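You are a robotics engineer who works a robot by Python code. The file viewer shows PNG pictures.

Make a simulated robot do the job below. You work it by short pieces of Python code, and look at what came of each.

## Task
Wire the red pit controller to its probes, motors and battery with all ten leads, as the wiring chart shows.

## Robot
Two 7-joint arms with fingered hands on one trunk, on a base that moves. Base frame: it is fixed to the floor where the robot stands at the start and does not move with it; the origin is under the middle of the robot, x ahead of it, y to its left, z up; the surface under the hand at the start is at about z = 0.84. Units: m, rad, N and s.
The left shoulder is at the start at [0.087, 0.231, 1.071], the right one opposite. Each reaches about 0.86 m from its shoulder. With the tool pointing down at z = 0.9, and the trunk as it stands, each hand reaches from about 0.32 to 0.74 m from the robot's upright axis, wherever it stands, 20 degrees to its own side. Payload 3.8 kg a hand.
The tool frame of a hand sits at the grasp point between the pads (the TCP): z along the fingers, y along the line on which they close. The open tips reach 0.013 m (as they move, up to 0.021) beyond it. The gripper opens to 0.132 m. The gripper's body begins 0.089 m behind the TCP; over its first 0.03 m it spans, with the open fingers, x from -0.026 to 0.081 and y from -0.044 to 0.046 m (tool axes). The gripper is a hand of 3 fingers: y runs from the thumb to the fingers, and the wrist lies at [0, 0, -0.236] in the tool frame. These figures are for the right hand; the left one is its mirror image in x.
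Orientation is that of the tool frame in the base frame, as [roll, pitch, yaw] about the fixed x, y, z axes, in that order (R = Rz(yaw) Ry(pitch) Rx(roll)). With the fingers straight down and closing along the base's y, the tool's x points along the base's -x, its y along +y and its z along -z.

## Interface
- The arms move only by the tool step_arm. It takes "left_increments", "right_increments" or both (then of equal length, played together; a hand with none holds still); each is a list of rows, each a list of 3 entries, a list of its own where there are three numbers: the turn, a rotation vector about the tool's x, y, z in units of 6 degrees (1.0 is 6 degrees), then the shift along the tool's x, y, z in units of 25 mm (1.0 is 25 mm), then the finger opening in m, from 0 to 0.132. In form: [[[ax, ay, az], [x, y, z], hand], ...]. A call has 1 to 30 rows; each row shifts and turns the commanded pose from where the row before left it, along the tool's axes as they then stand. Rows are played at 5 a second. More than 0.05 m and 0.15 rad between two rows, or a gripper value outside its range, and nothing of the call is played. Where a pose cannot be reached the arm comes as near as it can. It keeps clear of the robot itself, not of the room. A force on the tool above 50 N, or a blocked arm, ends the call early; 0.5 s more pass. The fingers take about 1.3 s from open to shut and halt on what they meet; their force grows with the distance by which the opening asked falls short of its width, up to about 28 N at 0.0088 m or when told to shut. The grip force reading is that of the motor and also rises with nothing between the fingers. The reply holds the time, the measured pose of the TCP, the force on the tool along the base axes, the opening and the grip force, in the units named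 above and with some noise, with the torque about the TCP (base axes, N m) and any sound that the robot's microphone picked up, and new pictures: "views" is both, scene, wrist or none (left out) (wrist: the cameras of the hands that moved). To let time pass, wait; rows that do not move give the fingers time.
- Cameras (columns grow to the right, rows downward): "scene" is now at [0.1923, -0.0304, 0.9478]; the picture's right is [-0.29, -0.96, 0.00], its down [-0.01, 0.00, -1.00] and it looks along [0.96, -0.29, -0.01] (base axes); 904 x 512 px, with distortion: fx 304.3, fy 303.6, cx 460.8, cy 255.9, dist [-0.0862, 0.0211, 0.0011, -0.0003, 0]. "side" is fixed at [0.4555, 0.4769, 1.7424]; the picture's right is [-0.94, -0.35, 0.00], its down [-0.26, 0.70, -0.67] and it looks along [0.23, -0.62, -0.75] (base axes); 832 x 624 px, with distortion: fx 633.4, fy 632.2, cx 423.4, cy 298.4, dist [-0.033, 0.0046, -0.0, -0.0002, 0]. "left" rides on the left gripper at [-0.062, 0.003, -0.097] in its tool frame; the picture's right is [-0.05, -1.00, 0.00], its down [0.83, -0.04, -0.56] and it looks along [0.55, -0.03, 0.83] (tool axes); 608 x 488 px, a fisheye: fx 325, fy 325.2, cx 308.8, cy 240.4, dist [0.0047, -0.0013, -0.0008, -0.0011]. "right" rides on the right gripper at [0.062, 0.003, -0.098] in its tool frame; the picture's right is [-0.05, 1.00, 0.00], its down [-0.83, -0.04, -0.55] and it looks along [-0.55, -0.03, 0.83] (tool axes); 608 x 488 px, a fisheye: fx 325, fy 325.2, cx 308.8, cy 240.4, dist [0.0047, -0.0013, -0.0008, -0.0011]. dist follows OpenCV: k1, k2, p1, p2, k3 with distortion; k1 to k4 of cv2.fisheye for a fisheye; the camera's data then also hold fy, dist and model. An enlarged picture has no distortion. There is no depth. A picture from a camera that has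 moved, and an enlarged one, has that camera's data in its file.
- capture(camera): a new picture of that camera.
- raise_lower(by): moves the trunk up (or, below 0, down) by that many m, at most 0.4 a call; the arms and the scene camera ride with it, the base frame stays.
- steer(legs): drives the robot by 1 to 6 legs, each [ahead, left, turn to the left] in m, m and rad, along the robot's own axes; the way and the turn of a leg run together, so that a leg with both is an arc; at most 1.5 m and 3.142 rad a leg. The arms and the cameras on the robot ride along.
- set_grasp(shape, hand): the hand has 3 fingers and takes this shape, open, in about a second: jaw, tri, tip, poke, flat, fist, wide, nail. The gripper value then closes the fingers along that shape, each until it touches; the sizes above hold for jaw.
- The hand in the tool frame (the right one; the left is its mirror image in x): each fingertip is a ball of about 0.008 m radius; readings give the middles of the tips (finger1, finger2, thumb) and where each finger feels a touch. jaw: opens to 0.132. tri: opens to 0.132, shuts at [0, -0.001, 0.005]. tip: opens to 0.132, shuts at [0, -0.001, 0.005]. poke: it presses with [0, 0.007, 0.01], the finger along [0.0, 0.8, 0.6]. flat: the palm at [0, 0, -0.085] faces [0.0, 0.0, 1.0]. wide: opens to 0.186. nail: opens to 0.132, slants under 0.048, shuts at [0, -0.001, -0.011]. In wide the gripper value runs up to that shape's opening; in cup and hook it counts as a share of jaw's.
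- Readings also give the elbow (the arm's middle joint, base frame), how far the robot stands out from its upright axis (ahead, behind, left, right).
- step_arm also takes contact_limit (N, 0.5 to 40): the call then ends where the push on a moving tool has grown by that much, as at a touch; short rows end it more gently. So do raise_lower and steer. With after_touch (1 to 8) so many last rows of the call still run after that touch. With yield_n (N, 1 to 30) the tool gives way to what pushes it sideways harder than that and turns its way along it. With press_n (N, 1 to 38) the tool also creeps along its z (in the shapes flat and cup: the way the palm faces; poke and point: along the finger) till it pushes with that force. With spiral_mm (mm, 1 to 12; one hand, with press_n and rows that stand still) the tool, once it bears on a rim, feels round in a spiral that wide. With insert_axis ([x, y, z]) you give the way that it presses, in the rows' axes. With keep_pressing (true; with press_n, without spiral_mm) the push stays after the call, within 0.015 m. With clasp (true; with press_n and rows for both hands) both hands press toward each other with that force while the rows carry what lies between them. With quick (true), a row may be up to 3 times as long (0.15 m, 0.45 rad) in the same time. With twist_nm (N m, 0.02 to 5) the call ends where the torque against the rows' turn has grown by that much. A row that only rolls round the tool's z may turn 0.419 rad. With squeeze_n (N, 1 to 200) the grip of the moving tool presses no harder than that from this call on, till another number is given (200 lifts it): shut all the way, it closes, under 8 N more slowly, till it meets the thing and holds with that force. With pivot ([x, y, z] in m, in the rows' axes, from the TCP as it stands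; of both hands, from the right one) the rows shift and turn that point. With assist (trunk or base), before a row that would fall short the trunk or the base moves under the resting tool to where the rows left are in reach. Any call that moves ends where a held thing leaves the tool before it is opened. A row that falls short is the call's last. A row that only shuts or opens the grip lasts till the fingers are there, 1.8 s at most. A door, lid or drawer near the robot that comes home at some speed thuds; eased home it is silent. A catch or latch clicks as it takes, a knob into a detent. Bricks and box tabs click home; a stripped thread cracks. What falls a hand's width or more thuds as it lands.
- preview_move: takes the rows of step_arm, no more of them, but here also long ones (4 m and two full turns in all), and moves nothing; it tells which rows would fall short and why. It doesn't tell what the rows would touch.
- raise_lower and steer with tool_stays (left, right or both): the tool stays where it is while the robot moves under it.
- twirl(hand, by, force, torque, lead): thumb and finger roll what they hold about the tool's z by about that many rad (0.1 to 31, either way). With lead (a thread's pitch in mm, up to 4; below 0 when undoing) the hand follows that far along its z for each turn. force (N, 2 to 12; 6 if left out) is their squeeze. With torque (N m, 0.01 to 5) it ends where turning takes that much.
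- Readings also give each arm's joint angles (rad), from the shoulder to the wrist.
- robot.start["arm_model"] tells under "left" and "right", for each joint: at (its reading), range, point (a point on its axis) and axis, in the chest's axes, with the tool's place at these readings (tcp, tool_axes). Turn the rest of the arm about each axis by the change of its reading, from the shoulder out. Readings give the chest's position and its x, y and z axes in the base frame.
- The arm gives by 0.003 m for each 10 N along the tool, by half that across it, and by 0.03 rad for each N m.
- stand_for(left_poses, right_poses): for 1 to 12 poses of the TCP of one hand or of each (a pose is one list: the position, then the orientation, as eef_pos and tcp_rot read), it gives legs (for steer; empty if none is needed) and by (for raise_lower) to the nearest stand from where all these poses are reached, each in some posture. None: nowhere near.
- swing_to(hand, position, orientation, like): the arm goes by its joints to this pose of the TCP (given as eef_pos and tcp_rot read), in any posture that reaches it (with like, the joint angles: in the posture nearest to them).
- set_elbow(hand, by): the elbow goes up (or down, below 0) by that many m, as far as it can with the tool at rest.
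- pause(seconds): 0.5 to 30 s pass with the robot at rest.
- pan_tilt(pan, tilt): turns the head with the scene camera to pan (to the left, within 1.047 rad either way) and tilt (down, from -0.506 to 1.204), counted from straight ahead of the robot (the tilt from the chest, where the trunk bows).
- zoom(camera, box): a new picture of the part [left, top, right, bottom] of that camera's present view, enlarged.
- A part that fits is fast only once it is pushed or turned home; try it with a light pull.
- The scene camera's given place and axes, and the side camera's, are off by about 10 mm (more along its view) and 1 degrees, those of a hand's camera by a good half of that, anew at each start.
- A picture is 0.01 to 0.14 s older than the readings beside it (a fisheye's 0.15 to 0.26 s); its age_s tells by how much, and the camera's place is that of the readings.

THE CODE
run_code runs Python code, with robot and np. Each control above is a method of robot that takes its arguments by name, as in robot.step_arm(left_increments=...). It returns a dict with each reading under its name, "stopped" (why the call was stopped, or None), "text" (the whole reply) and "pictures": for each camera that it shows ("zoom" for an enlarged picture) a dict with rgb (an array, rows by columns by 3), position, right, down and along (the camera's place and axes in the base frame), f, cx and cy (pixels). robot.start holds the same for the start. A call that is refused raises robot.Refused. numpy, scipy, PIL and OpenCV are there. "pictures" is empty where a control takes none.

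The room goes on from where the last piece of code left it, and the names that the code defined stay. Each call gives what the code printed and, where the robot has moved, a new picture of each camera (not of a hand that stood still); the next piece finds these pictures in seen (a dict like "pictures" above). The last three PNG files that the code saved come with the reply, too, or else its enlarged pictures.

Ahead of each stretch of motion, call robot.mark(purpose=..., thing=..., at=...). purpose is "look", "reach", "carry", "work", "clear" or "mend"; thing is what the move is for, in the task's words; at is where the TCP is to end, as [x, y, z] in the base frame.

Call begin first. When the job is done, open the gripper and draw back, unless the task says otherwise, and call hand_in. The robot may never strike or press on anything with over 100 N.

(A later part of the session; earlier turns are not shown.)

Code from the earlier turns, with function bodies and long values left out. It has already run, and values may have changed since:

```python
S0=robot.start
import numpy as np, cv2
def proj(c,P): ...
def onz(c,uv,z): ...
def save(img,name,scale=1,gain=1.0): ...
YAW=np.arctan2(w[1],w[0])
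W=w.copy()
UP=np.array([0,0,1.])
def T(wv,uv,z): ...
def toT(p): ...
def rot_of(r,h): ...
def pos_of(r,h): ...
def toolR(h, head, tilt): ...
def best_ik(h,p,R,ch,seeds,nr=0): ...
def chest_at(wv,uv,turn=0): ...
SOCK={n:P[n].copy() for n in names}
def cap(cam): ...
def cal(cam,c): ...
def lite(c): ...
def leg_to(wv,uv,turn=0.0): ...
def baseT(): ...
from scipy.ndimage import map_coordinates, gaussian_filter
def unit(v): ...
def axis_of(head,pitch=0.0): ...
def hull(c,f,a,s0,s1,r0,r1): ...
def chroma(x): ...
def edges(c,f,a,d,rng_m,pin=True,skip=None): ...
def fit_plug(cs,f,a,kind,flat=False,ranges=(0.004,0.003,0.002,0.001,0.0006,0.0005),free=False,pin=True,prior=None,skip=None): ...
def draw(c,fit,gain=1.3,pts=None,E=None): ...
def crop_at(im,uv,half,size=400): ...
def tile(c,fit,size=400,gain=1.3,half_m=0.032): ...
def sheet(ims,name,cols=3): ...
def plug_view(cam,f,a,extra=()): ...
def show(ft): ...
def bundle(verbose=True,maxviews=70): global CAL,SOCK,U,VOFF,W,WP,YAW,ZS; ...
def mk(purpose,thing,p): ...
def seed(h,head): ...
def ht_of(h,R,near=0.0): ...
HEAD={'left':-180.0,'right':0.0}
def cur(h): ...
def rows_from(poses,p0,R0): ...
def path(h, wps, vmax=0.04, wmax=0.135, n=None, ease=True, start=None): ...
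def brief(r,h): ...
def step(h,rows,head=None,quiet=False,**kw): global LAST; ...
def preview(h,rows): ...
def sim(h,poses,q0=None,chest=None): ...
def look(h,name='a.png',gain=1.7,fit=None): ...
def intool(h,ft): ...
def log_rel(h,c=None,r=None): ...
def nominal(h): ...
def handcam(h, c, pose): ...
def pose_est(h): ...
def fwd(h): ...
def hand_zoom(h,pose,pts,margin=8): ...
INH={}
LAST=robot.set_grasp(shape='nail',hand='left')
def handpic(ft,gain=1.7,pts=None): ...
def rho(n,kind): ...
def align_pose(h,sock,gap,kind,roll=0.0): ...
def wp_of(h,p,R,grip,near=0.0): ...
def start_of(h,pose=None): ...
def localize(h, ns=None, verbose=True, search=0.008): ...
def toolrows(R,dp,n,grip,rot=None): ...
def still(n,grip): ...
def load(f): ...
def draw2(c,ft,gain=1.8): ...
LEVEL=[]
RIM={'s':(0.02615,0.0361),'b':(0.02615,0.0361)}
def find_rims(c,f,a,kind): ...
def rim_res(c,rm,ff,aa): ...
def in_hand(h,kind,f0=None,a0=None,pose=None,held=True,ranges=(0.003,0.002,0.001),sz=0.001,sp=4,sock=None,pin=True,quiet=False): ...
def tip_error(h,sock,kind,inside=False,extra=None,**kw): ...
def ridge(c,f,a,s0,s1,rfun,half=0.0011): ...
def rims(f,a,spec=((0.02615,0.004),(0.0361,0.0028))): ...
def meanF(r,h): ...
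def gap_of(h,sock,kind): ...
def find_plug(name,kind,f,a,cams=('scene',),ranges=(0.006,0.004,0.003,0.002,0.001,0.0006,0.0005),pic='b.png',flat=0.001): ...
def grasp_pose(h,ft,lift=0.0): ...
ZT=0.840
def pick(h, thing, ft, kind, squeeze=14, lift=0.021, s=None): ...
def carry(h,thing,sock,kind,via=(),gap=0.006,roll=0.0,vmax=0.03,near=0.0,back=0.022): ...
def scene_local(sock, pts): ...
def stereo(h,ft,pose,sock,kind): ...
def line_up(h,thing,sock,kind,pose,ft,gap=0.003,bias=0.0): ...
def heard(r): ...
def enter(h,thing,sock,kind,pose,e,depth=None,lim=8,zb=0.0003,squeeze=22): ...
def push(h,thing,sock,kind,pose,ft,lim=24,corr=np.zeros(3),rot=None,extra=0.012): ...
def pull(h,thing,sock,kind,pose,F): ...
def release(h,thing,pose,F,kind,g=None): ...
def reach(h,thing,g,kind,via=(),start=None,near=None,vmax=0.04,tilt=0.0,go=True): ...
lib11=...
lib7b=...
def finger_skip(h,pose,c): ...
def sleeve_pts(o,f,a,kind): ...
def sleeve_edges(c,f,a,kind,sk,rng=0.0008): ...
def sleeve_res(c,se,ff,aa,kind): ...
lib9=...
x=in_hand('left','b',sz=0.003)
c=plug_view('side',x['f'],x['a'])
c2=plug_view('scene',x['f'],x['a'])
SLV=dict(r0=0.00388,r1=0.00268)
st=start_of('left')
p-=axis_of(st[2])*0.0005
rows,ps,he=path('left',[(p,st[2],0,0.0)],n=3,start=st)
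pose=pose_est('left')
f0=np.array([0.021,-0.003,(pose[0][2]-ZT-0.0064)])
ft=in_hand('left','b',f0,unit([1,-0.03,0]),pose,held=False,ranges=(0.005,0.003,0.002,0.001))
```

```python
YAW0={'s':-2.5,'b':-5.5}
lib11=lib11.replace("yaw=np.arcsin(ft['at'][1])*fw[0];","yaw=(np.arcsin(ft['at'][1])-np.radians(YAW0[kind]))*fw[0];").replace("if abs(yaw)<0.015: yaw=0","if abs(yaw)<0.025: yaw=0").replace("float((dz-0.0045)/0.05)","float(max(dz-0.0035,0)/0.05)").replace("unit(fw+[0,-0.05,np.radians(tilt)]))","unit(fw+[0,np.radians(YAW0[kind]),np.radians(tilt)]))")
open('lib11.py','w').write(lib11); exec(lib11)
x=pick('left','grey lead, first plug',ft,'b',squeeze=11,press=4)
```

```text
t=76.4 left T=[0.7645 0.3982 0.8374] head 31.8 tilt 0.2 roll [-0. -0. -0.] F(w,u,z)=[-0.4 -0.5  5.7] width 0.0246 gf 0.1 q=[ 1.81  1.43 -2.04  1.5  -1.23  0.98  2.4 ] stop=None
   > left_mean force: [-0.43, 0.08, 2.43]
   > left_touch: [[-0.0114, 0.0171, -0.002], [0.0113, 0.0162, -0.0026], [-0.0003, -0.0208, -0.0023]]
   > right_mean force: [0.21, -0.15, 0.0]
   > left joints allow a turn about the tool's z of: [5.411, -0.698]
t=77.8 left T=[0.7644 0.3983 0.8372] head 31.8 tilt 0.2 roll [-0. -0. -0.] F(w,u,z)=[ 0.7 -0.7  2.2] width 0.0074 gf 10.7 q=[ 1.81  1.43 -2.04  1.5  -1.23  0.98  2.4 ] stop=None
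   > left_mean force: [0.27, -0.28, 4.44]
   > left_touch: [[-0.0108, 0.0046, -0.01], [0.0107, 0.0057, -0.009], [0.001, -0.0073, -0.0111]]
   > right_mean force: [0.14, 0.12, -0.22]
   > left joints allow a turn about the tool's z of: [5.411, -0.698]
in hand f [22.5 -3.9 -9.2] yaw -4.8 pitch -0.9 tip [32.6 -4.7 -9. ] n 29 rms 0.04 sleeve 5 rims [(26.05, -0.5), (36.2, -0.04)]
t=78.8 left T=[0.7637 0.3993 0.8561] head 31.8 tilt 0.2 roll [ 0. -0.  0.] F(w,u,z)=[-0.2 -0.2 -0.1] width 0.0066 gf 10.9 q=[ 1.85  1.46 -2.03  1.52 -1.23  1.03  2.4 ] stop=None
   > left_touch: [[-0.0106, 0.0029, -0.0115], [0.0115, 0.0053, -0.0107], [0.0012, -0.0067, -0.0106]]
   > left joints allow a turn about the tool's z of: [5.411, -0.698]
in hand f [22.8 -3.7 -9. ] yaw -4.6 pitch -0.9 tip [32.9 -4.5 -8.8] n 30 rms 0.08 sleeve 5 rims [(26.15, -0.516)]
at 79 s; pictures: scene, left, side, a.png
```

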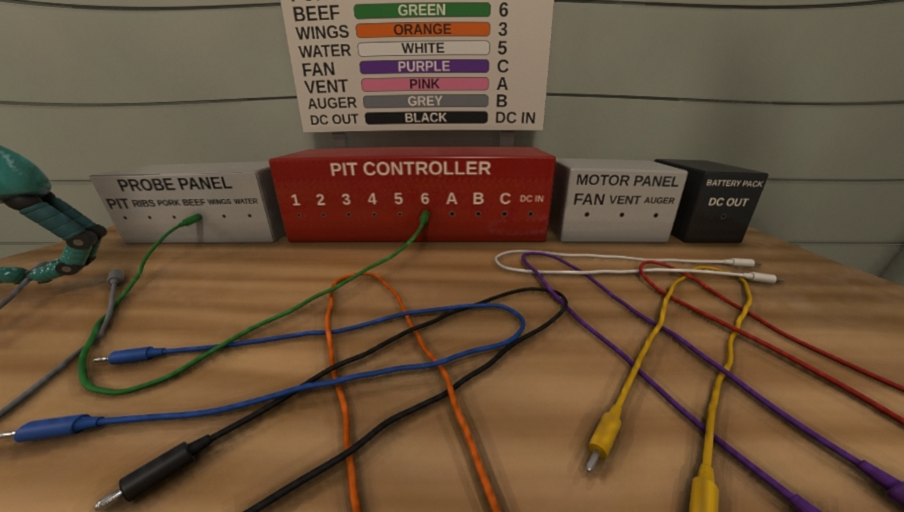

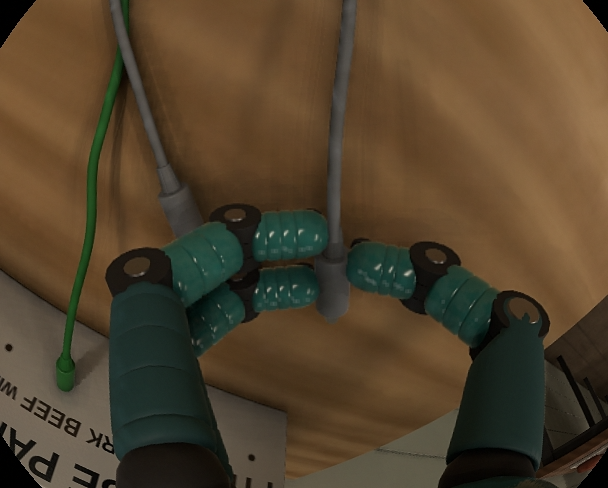

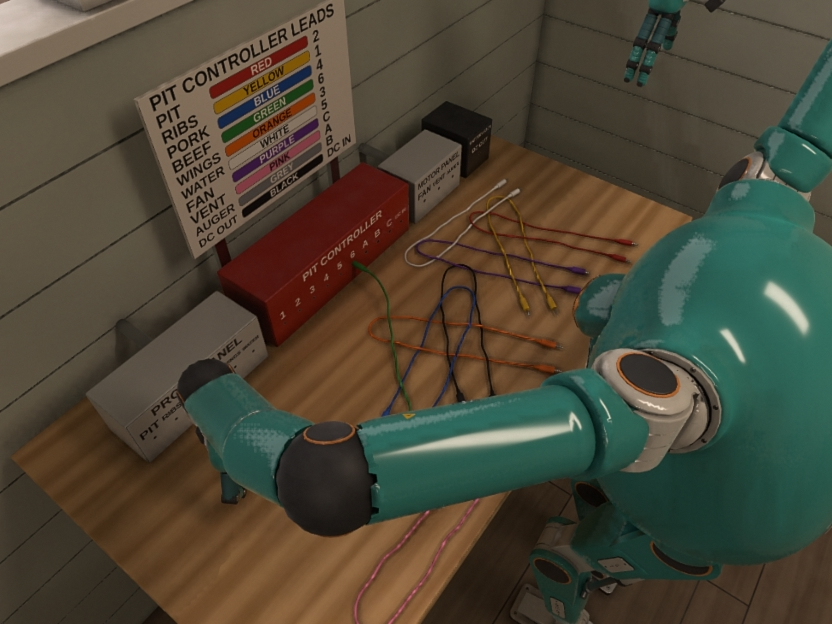

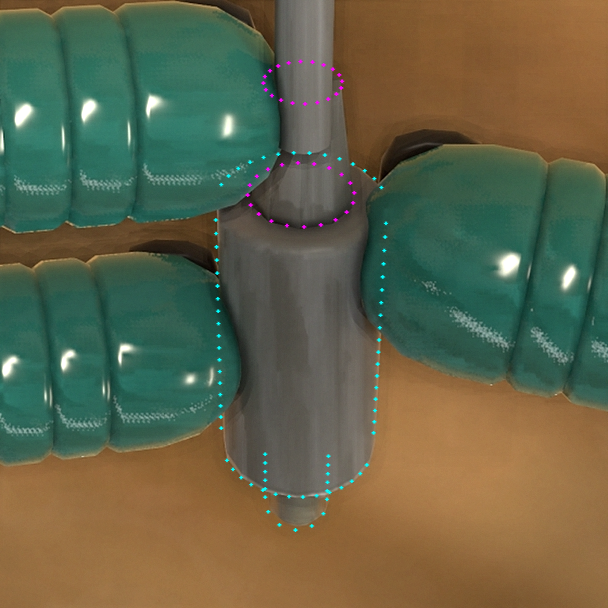

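```python
rc=cal('right',cap('right')); save(rc['rgb'],'a.png',scale=1.5)
print(toT(onz(rc,[(135,60),(150,130),(165,195),(215,192)],0.0)))
c0=cal('right',S0['pictures']['right']); print('leg foot',toT(onz(c0,[(240,75),(497,148)],0.0)))
print(LAST['stands out'],toT(np.array(LAST['right_elbow'])),toT(pos_of(LAST,'right')))
```

```text
[[ 0.4666 -1.1844  0.    ]
 [ 0.787  -1.1726  0.    ]
 [ 1.109  -1.1753  0.    ]
 [ 1.115  -0.9203  0.    ]]
leg foot [[ 0.4904 -0.5426  0.    ]
 [ 0.4907  0.5397  0.    ]]
[0.539, 0.28, 0.571, 0.509] [ 0.2919 -0.5005  1.4031] [ 0.5862 -0.4712  1.2123]
at 79 s; pictures: a.png
```

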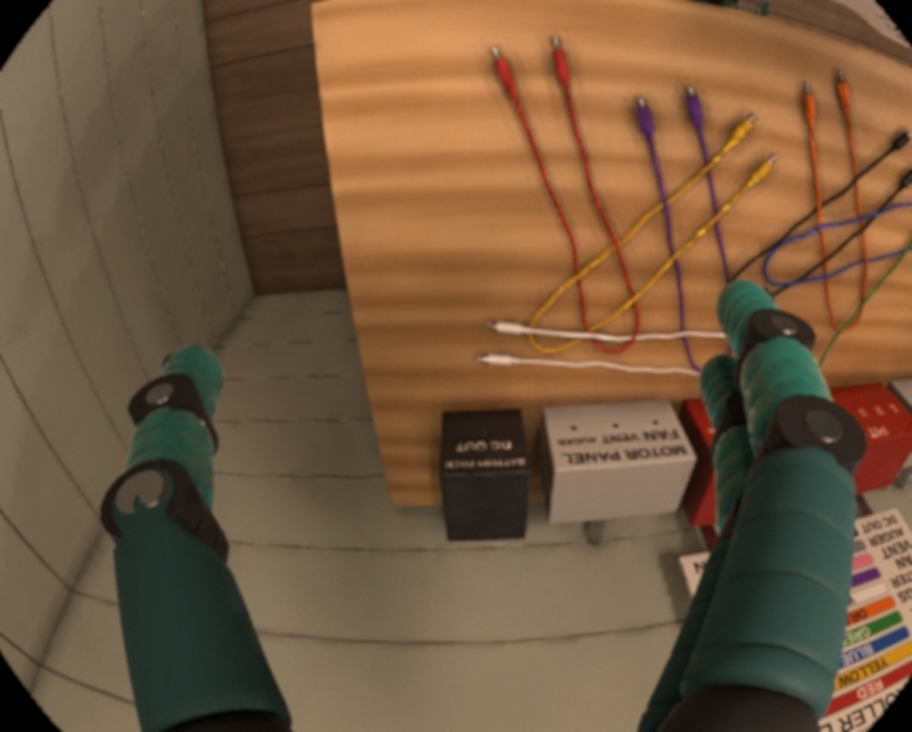

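```python
l0=cal('left',S0['pictures']['left']); print('feet',onz(l0,[(274,111),(298,111),(322,113),(348,114)],0.03))
def seedl(head): 
    j7=np.radians(95+head) ; return [[1.9,1.0,-1.9,1.4,-1.2,1.0,j7],[1.9,0.5,-1.8,1.0,-1.1,1.2,j7+0.6]]
for bu in (-0.35,-0.37,-0.4):
    ch=chest_at(0.28,bu)
    for nm,p,hd in [('W1',T(0.837,-0.425,0.838),-98),('AUGER',SOCK['AUGER']-W*0.02-UP*0.009,-5)]:
        b=best_ik('left',p,toolR('left',hd,0),ch,seedl(hd)); print(bu,nm,None if b is None else (np.round(b[0],2),round(b[1],2)))
st=start_of('left'); tgt=T(0.80,0.0,0.97)
mk('carry','grey lead, first plug to AUGER',align_pose('left','AUGER',0.006,'b')[0])
rows,ps,he=path('left',[(T(0.775,0.36,0.93),22,0,0.0),(T(0.79,0.2,0.97),-5,0,0.0),(tgt,-30,0,0.0)],vmax=0.032,start=st)
pv=preview('left',rows); print(len(rows),pv[:80])
r=step('left',rows,head=he); x=in_hand('left','b')
```

```text
feet [[ 0.112   0.1462  0.03  ]
 [ 0.1152  0.0504  0.03  ]
 [ 0.112  -0.0454  0.03  ]
 [ 0.1155 -0.1496  0.03  ]]
-0.35 W1 (array([ 1.85,  0.17, -1.63,  0.75, -1.34,  1.31,  0.8 ]), np.float64(0.57))
-0.35 AUGER (array([ 1.88,  0.27, -1.65,  0.64, -1.26,  1.37,  2.21]), np.float64(0.61))
-0.37 W1 (array([ 1.84,  0.25, -1.64,  0.86, -1.35,  1.29,  0.83]), np.float64(0.65))
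-0.37 AUGER (array([ 1.88,  0.35, -1.69,  0.74, -1.24,  1.34,  2.22]), np.float64(0.67))
-0.4 W1 (array([ 1.84,  0.35, -1.66,  0.99, -1.35,  1.26,  0.85]), np.float64(0.75))
-0.4 AUGER (array([ 1.88,  0.44, -1.7 ,  0.85, -1.24,  1.31,  2.23]), np.float64(0.69))
16 every row is in reach
left fingertips at the last pose, as now bent (base frame)
t=82.5 left T=[ 0.7978 -0.0006  0.971 ] head -30.0 tilt 0.2 roll [-0.1 -0.  -0. ] F(w,u,z)=[-0.5  0.5 -1.2] width 0.0066 gf 10.7 q=[ 2.1   0.74 -1.74  1.47 -1.17  1.29  2.1 ] stop=None
   > left_touch: [[-0.0107, 0.0036, -0.0096], [0.0113, 0.0051, -0.011], [0.0011, -0.0074, -0.0109]]
   > left joints allow a turn about the tool's z of: [5.061, -1.396]
in hand f [22.8 -4.  -9.3] yaw -4.8 pitch -0.1 tip [32.9 -4.8 -9.3] n 30 rms 0.03 sleeve 5 rims [(26.1, -0.608), (36.2, -0.036)]
at 83 s; pictures: scene, left, side, 1014_zoom.png
```

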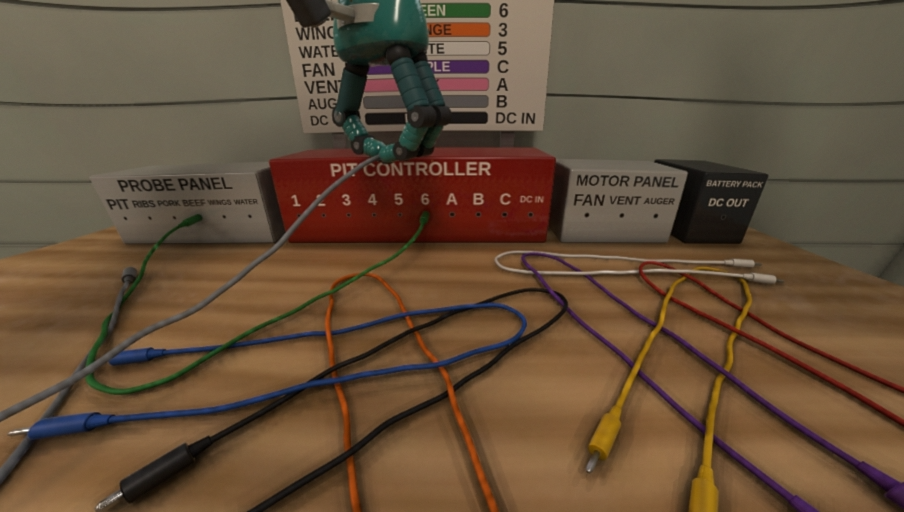

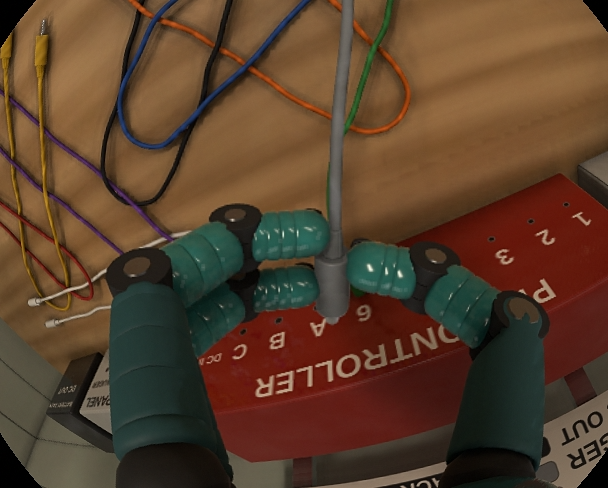

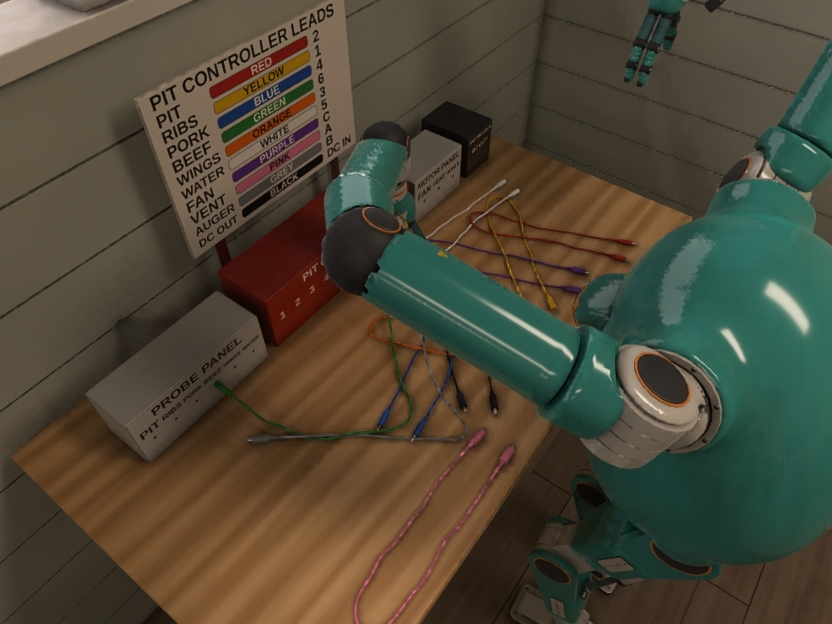

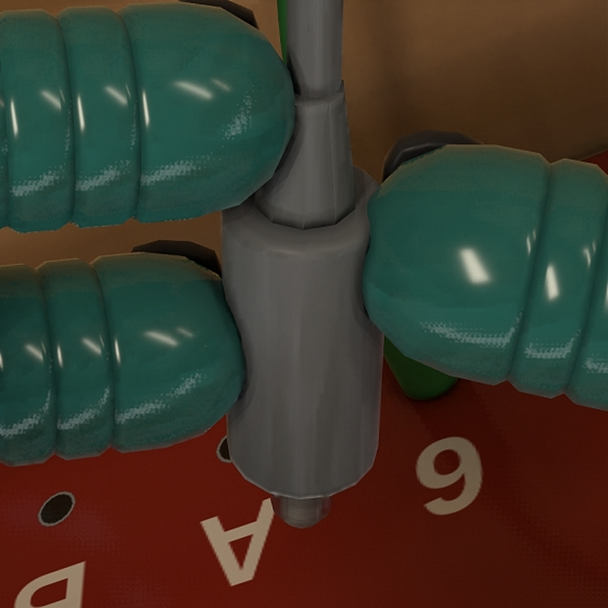

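```python
lib17=r'''
def drive(wv,uv,h=None,**kw):
    global LAST
    lg=leg_to(wv,uv); th=np.arctan2(LAST['chest axes'][0][1],LAST['chest axes'][0][0]); lg[2]=float(YAW-th) if abs(YAW-th)>0.025 else 0.0
    LAST=robot.steer(legs=[lg],**kw); print('base',np.round(baseT(),3),LAST['stopped'],heard(LAST))
    for k in ('left','right'): HEAD[k]=ht_of(k,rot_of(LAST,k),HEAD[k])[0]
    if h: brief(LAST,h)
    return LAST
'''
open('lib17.py','w').write(lib17); exec(lib17)
INH['left']=(x['ft'],x['at'])
drive(0.28,-0.38,'left'); x=in_hand('left','b'); INH['left']=(x['ft'],x['at'])
if not LAST['stopped']:
    res_=carry('left','grey lead, first plug','AUGER','b')
    if res_: pose,ft,e=res_; stereo('left',ft,pose,'AUGER','b')
```

```text
base [ 0.286 -0.313  0.669] stopped in leg 1: the robot was blocked (the scanner: something stands in the base's way); the commanded pose is now the measured one []
t=89.4 left T=[ 0.802  -0.2526  0.9705] head -30.0 tilt -0.2 roll [-0.4  0.   0. ] F(w,u,z)=[-0.6  0.5  0.7] width 0.0065 gf 10.9 q=[ 2.1   0.74 -1.74  1.46 -1.17  1.3   2.09] stop=stopped in leg 1: the robot was blocked (the scanner: something stands in the base's way); the commanded pose is now the measured one
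   > left_touch: [[-0.0114, 0.0032, -0.01], [0.0114, 0.0045, -0.0116], [0.0012, -0.0068, -0.0114]]
   > stops so far: 1
   > stopped in leg 1: the robot was blocked (the scanner: something stands in the base's way); the commanded pose is now the measured one
in hand f [23.3 -3.8 -9. ] yaw -4.2 pitch 0.9 tip [33.4 -4.5 -9.2] n 32 rms 0.05 sleeve 5 rims [(26.05, -0.655), (36.2, -0.034)]
at 89 s; pictures: scene, right, left, side, 1019_zoom.png
```

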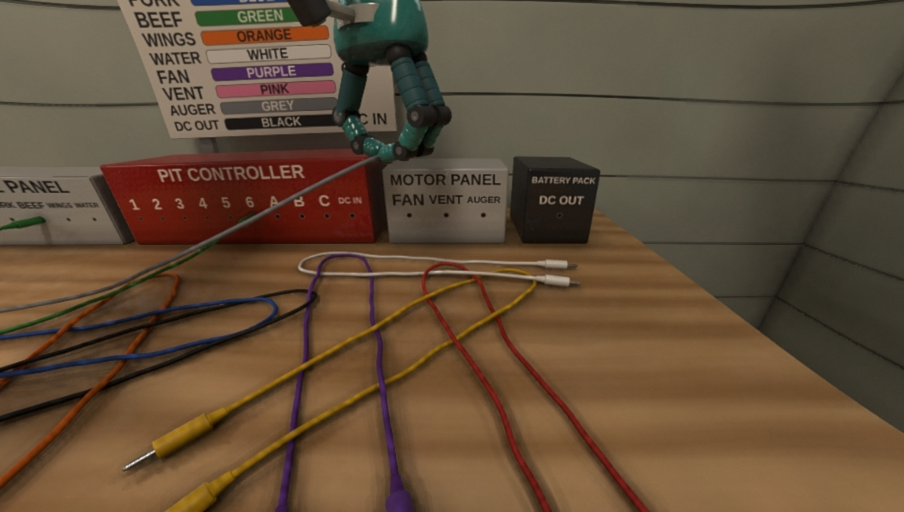

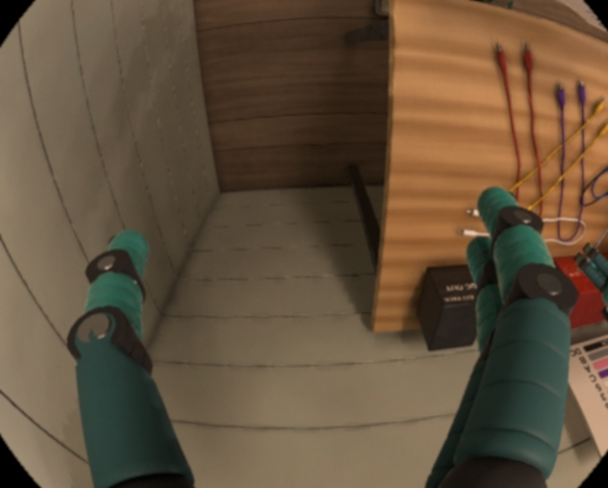

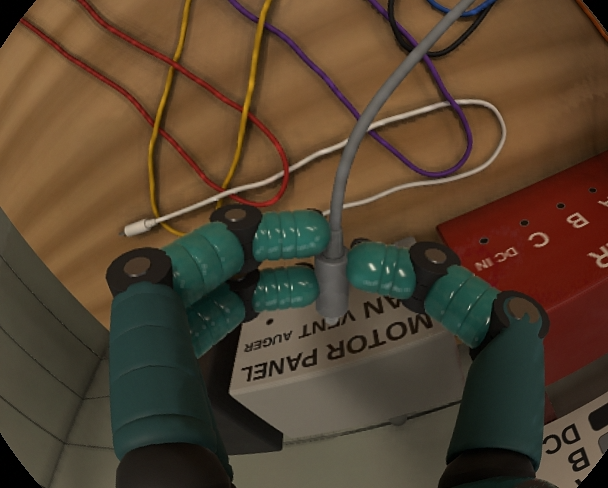

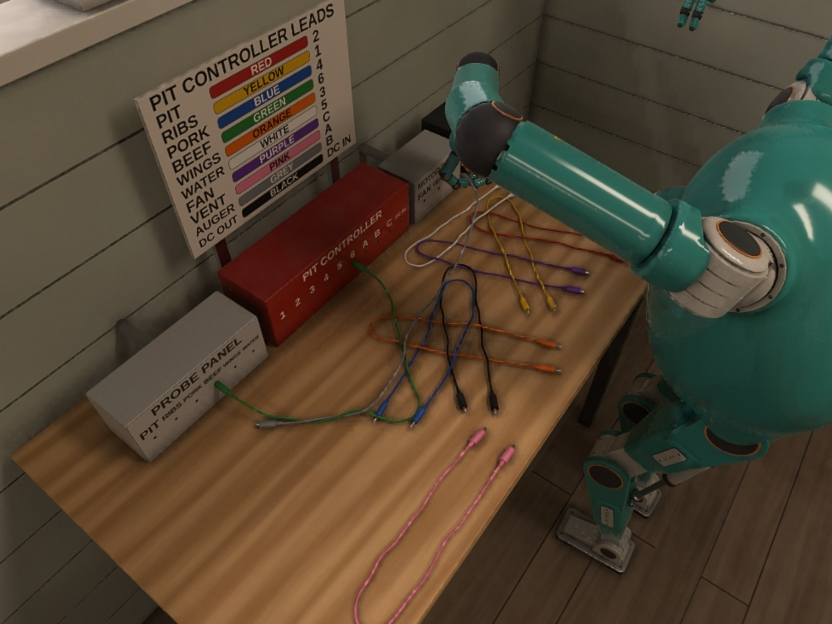

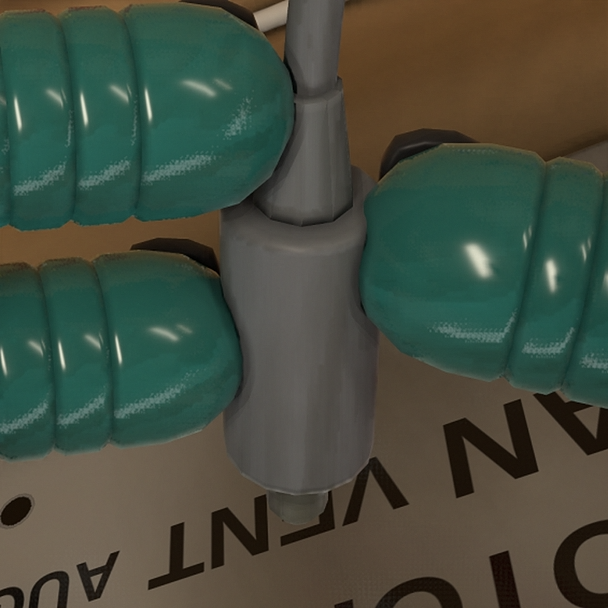

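```python
INH['left']=(x['ft'],x['at'])
for turn in (0,-10,-20):
    ch=chest_at(0.286,-0.313,np.radians(turn))
    for nm,p,hd in [('W1',T(0.837,-0.425,0.838),-98),('W2',T(0.795,-0.415,0.838),-100),('AUGER',SOCK['AUGER']-W*0.008-UP*0.009,-5),('5',SOCK['5']-W*0.008-UP*0.009,-3),('A',SOCK['A']-W*0.008-UP*0.009,-3),('N2',T(0.525,0.145,0.838),-88),('N1',T(0.47,0.145,0.838),-88)]:
        b=best_ik('left',p,toolR('left',hd,0),ch,seedl(hd)); print(turn,nm,None if b is None else (np.round(b[0],2),round(b[1],2)))
p,R=align_pose('left','AUGER',-0.024,'b'); st=start_of('left')
print(preview('left',path('left',[wp_of('left',p,R,0.0)],start=st)[0]))
```

```text
0 W1 (array([ 1.85,  0.01, -1.61,  0.54, -1.34,  1.34,  0.75]), np.float64(0.41))
0 W2 (array([ 1.88,  0.19, -1.65,  0.99, -1.36,  1.26,  0.97]), np.float64(0.6))
0 AUGER None
0 5 (array([ 1.72,  0.99, -1.64,  1.  , -1.29,  1.31,  1.85]), np.float64(0.7))
0 A (array([ 1.77,  0.89, -1.66,  1.06, -1.3 ,  1.29,  2.01]), np.float64(0.71))
0 N2 (array([ 1.27,  2.12, -1.68,  2.33, -1.66,  0.85,  0.54]), np.float64(0.19))
0 N1 (array([ 1.16,  2.26, -1.72,  2.44, -1.74,  0.74,  0.53]), np.float64(0.07))
-10 W1 (array([ 1.84,  0.37, -1.67,  0.99, -1.35,  1.26,  1.  ]), np.float64(0.75))
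-10 W2 (array([ 1.86,  0.46, -1.68,  1.27, -1.39,  1.21,  1.15]), np.float64(0.8))
-10 AUGER (array([ 1.88,  0.49, -1.73,  0.88, -1.22,  1.3 ,  2.38]), np.float64(0.62))
-10 5 (array([ 1.64,  1.31, -1.62,  1.27, -1.31,  1.26,  1.95]), np.float64(0.75))
-10 A (array([ 1.7 ,  1.21, -1.65,  1.33, -1.33,  1.25,  2.13]), np.float64(0.76))
-10 N2 (array([ 1.05,  2.34, -1.74,  2.38, -1.64,  0.62,  0.49]), np.float64(0.13))
-10 N1 (array([ 0.82,  2.42, -1.75,  2.47, -1.77,  0.41,  0.52]), np.float64(0.04))
-20 W1 (array([ 1.8 ,  0.66, -1.68,  1.28, -1.39,  1.21,  1.17]), np.float64(0.8))
-20 W2 (array([ 1.81,  0.72, -1.69,  1.5 , -1.45,  1.18,  1.3 ]), np.float64(0.83))
-20 AUGER (array([ 1.87,  0.8 , -1.78,  1.2 , -1.25,  1.22,  2.54]), np.float64(0.46))
-20 5 (array([ 1.53,  1.61, -1.6 ,  1.45, -1.31,  1.2 ,  1.99]), np.float64(0.81))
-20 A (array([ 1.61,  1.5 , -1.62,  1.52, -1.35,  1.21,  2.19]), np.float64(0.8))
-20 N2 (array([ 0.64,  2.44, -1.76,  2.4 , -1.51,  0.22,  0.36]), np.float64(0.12))
-20 N1 (array([ 0.67,  2.49, -1.99,  2.46, -1.93,  0.12,  0.61]), np.float64(0.05))
left hand would fall short: row 6 (row 6: the arm is stretched; short by 0.016 m and 0.035 rad; the last pose is in reach with the trunk moved by -0.05 m; with assist the robot looks for a place from which the rows are in reach)
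left fingertips at the last pose, as now bent (base frame): [[0.747, -0.601, 0.887], [0.769, -0.611, 0.887], [0.766, -0.585, 0.888]]
at 89 s; pictures: scene, side
```

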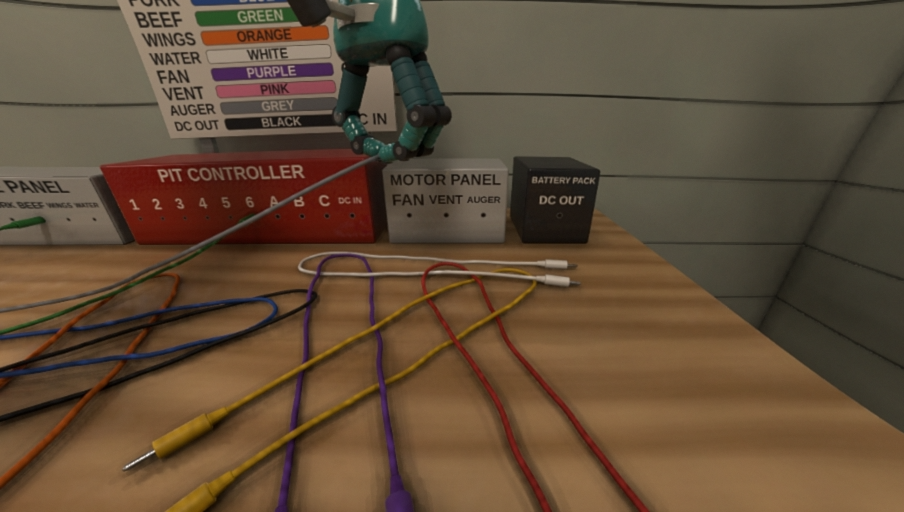

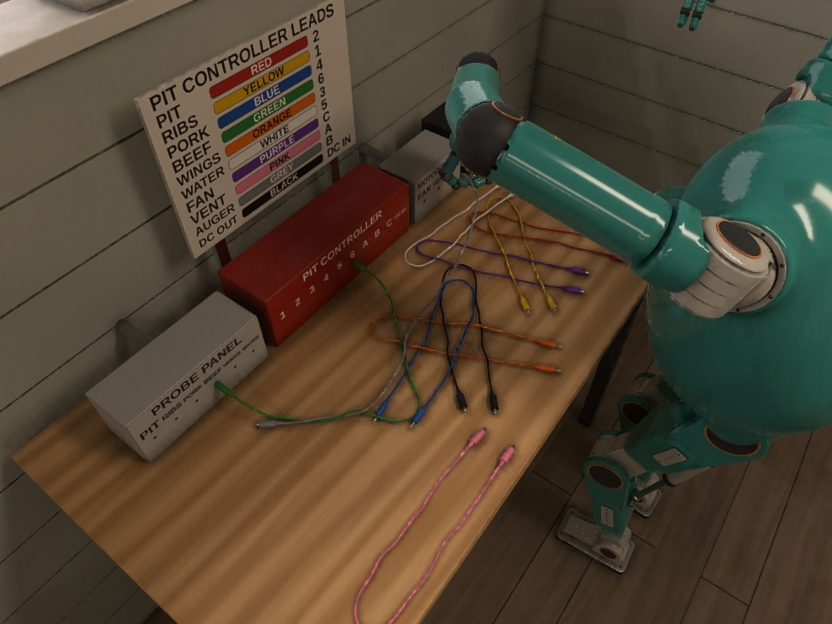

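```python
lib17=r'''
def legdist(wv,uv): return min(np.hypot(0.468-wv,0.518-abs(uv)),9)
def drive(wv,uv,h=None,turn=0.0,**kw):
    global LAST
    th=np.arctan2(LAST['chest axes'][0][1],LAST['chest axes'][0][0]); dth=float(YAW+np.radians(turn)-th)
    if abs(dth)<0.02: dth=0.0
    x,y,_=LAST['robot x, y, heading']; d=np.array([[np.cos(th),np.sin(th)],[-np.sin(th),np.cos(th)]])@(T(wv,uv,0)[:2]-[x,y])
    if dth: d=np.linalg.solve(np.array([[np.sin(dth),-(1-np.cos(dth))],[1-np.cos(dth),np.sin(dth)]])/dth,d)
    b=baseT(); ws=[]
    for t in np.linspace(0.1,1,10):
        a=dth*t; V=np.array([[np.sin(a),-(1-np.cos(a))],[1-np.cos(a),np.sin(a)]])/dth if dth else np.eye(2)*t
        q=toT(np.append(np.array([x,y])+np.array([[np.cos(th),-np.sin(th)],[np.sin(th),np.cos(th)]])@V@d,0)); ws.append((q[0],legdist(q[0],q[1])))
    ws=np.array(ws); assert ws[:,0].max()<0.303 and ws[-1,1]>0.283 and ws[:,1].min()>min(0.283,legdist(b[0],b[1])-0.001),ws
    LAST=robot.steer(legs=[[float(d[0]),float(d[1]),dth]],**kw); print('base',np.round(baseT(),3),LAST['stopped'],heard(LAST))
    for k in ('left','right'): HEAD[k]=ht_of(k,rot_of(LAST,k),HEAD[k]+np.degrees(dth))[0]
    if h: brief(LAST,h)
    return LAST
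'''
open('lib17.py','w').write(lib17); exec(lib17)
print(legdist(0.286,-0.313))
mk('carry','grey lead, first plug to AUGER',align_pose('left','AUGER',0.006,'b')[0])
drive(0.282,-0.298,'left',turn=-12); x=in_hand('left','b'); INH['left']=(x['ft'],x['at'])
if not LAST['stopped']:
    res_=carry('left','grey lead, first plug','AUGER','b')
    if res_: pose,ft,e=res_; stereo('left',ft,pose,'AUGER','b')
```

```text
0.27413317931253783
base [  0.28   -0.301 -11.879] None []
t=90.8 left T=[ 0.7979 -0.3556  0.9707] head -42.9 tilt -0.2 roll [-0.4  0.   0. ] F(w,u,z)=[ 0.5  0.2 -0.6] width 0.0065 gf 11.0 q=[ 2.1   0.74 -1.74  1.46 -1.17  1.3   2.09] stop=None
   > left_touch: [[-0.0107, 0.003, -0.0096], [0.011, 0.0044, -0.0105], [-0.0002, -0.007, -0.0108]]
   > stops so far: 1
in hand f [22.6 -3.8 -9.5] yaw -4.4 pitch -0.1 tip [32.7 -4.5 -9.5] n 31 rms 0.03 sleeve 5 rims [(26.1, -0.602), (36.15, -0.034)]
8 every row is in reach | sim (np.float64(0.0), np.float64(0.36))
t=93.2 left T=[ 0.8704 -0.3541  0.8751] head -4.3 tilt 0.1 roll [ 0. -0.  0.] F(w,u,z)=[-0.1  0.5 -0.3] width 0.0065 gf 10.8 q=[ 1.93  0.56 -1.83  1.08 -1.17  1.2   2.52] stop=None
   > left_touch: [[-0.011, 0.0028, -0.0101], [0.011, 0.005, -0.0107], [0.001, -0.0073, -0.0108]]
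   > left joints allow a turn about the tool's z of: [5.585, -0.524]
   > stops so far: 1
localize ['AUGER', 'DCOUT'] shift [ 1.1 -1.2  1. ] res 0.1
in hand f [23.1 -3.4 -8.8] yaw -3.6 pitch -0.1 tip [33.3 -4.1 -8.8] n 31 rms 0.05 sleeve 5 rims [(26.05, -0.587), (36.2, -0.032)]
tip - socket (w,u,z) mm [-4.1 -0.5  0.2] face gap 14.3 head -0.7 pitch 0.1
scene off [0.1 0.3] depth along the hand camera ray (mm): [0.3 0.3 0.9 0.8]
at 94 s; pictures: scene, right, left, side, a.png, b.png
```

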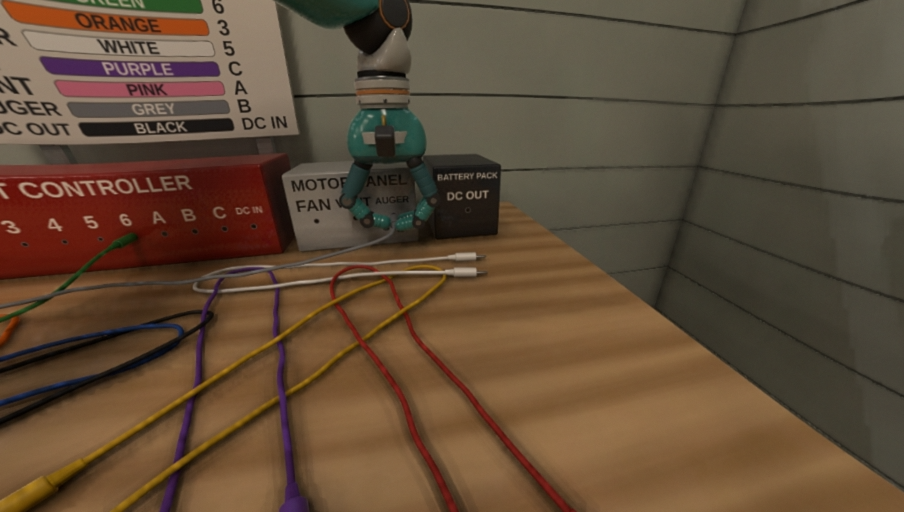

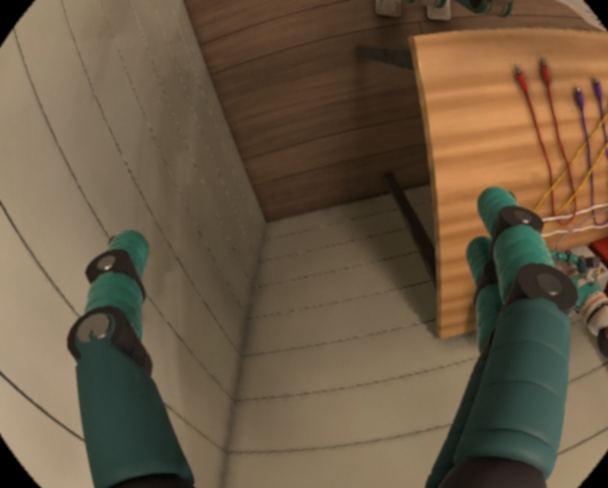

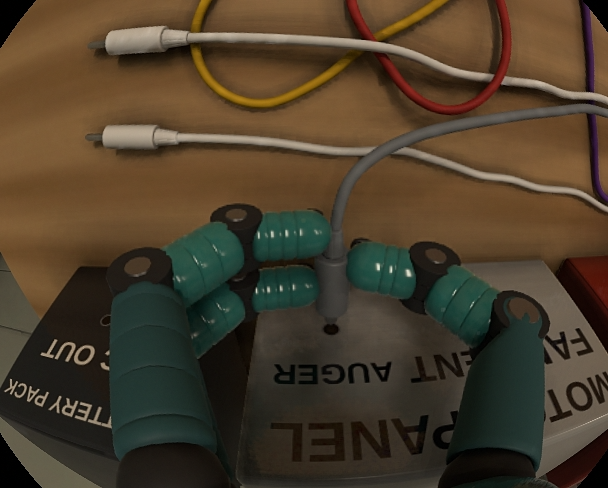

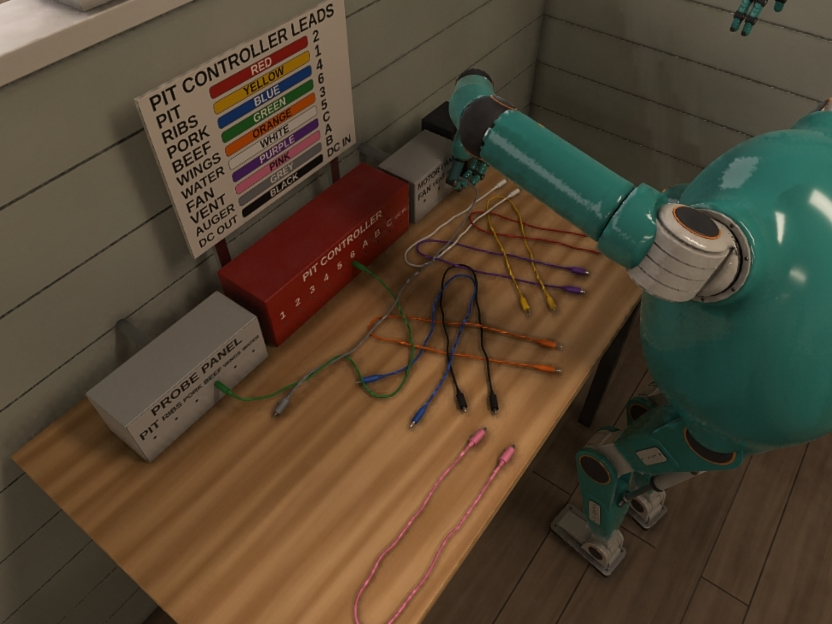

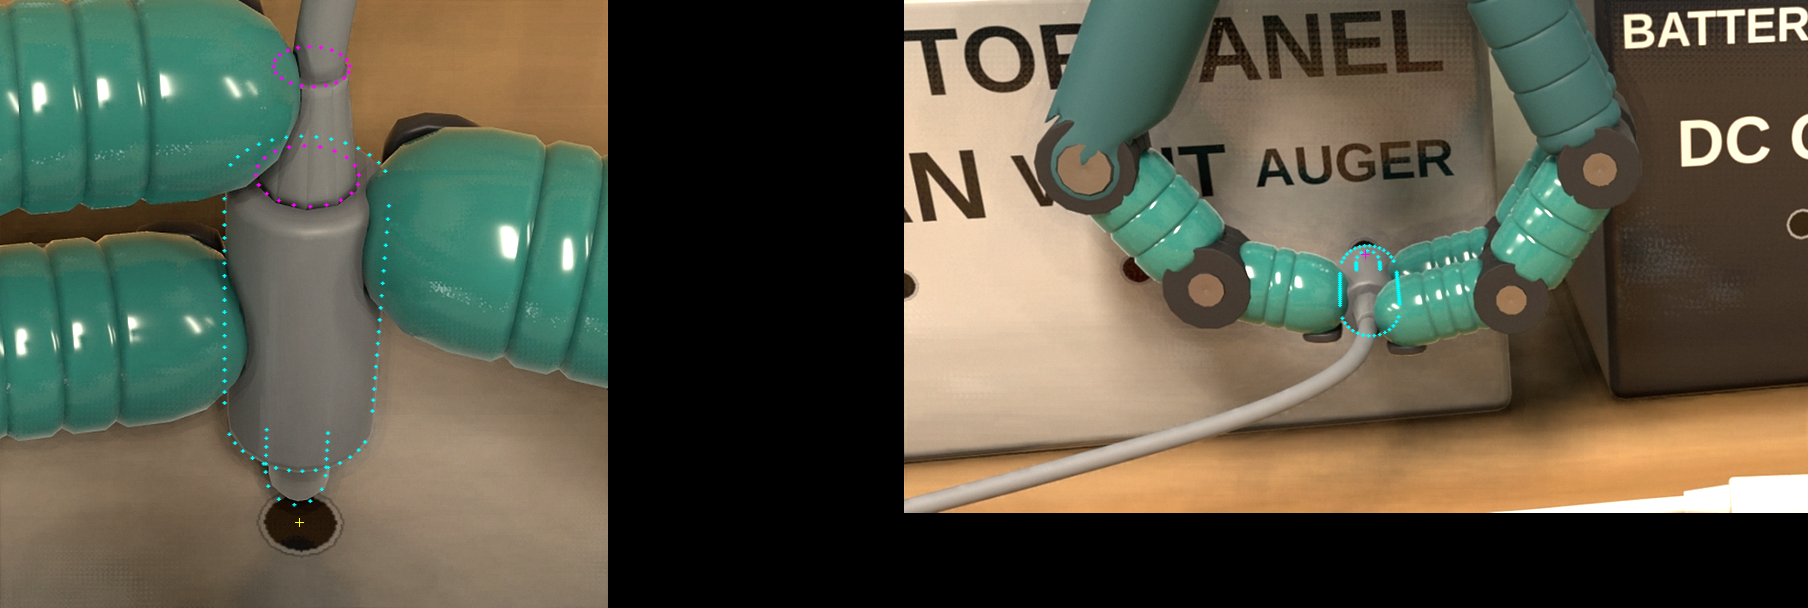

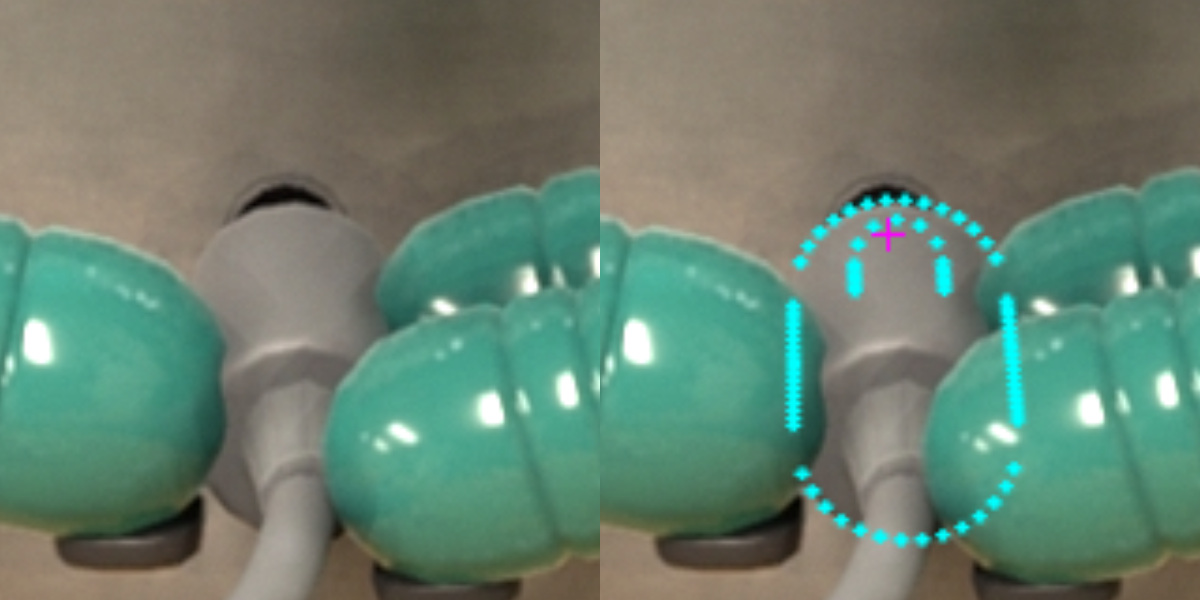

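```python
e2=e+np.array([0.0003,0,-0.0003])
pose,ft,e,F=enter('left','grey lead, first plug','AUGER','b',pose,e2)
if e[0]>0.002 and abs(F[1])<2.5 and abs(F[2])<2.5:
    pose,ft,F,hd=push('left','grey lead, first plug','AUGER','b',pose,ft,lim=20,corr=UP*0.0005)
```

```text
entered: F [-4.6  1.9  0. ] tq [-0.01 -0.03  0.05] gf 22.1 [] 
localize ['DCOUT'] shift [-0.1 -1.3  1.5] res 0.0
in hand f [23.9 -4.  -7.8] yaw -4.8 pitch 1.0 tip [34.  -4.8 -7.9] n 21 rms 0.07 sleeve 5 rims [(26.05, -0.613), (36.2, -0.02)]
tip - socket (w,u,z) mm [ 4.6 -0.1  0.2] face gap 5.6 head 0.5 pitch 1.2
pushed: F [-8.3  2.6  2.5] tq [-0.03 -0.11  0.02] gf 21.6 ['heard: snap'] stopped in row 10 (left hand): the force on the tool changed [[-0.011, 0.0032, -0.0108], [0.0111, 0.004, -0.0108], [0.0012, -0.0071, -0.0105]]
localize ['FAN', 'DCOUT'] shift [ 1.4 -1.2  0.2] res 0.0
in hand f [21.8 -4.2 -8.6] yaw -5.3 pitch -0.5 tip [31.9 -5.1 -8.5] n 20 rms 0.04 sleeve 5 rims [(26.05, -0.6), (36.2, -0.022)]
tip - socket (w,u,z) mm [ 9.5  0.3 -0. ] face gap 0.7 head 0.9 pitch -0.7
at 98 s; pictures: scene, left, side, a.png
```

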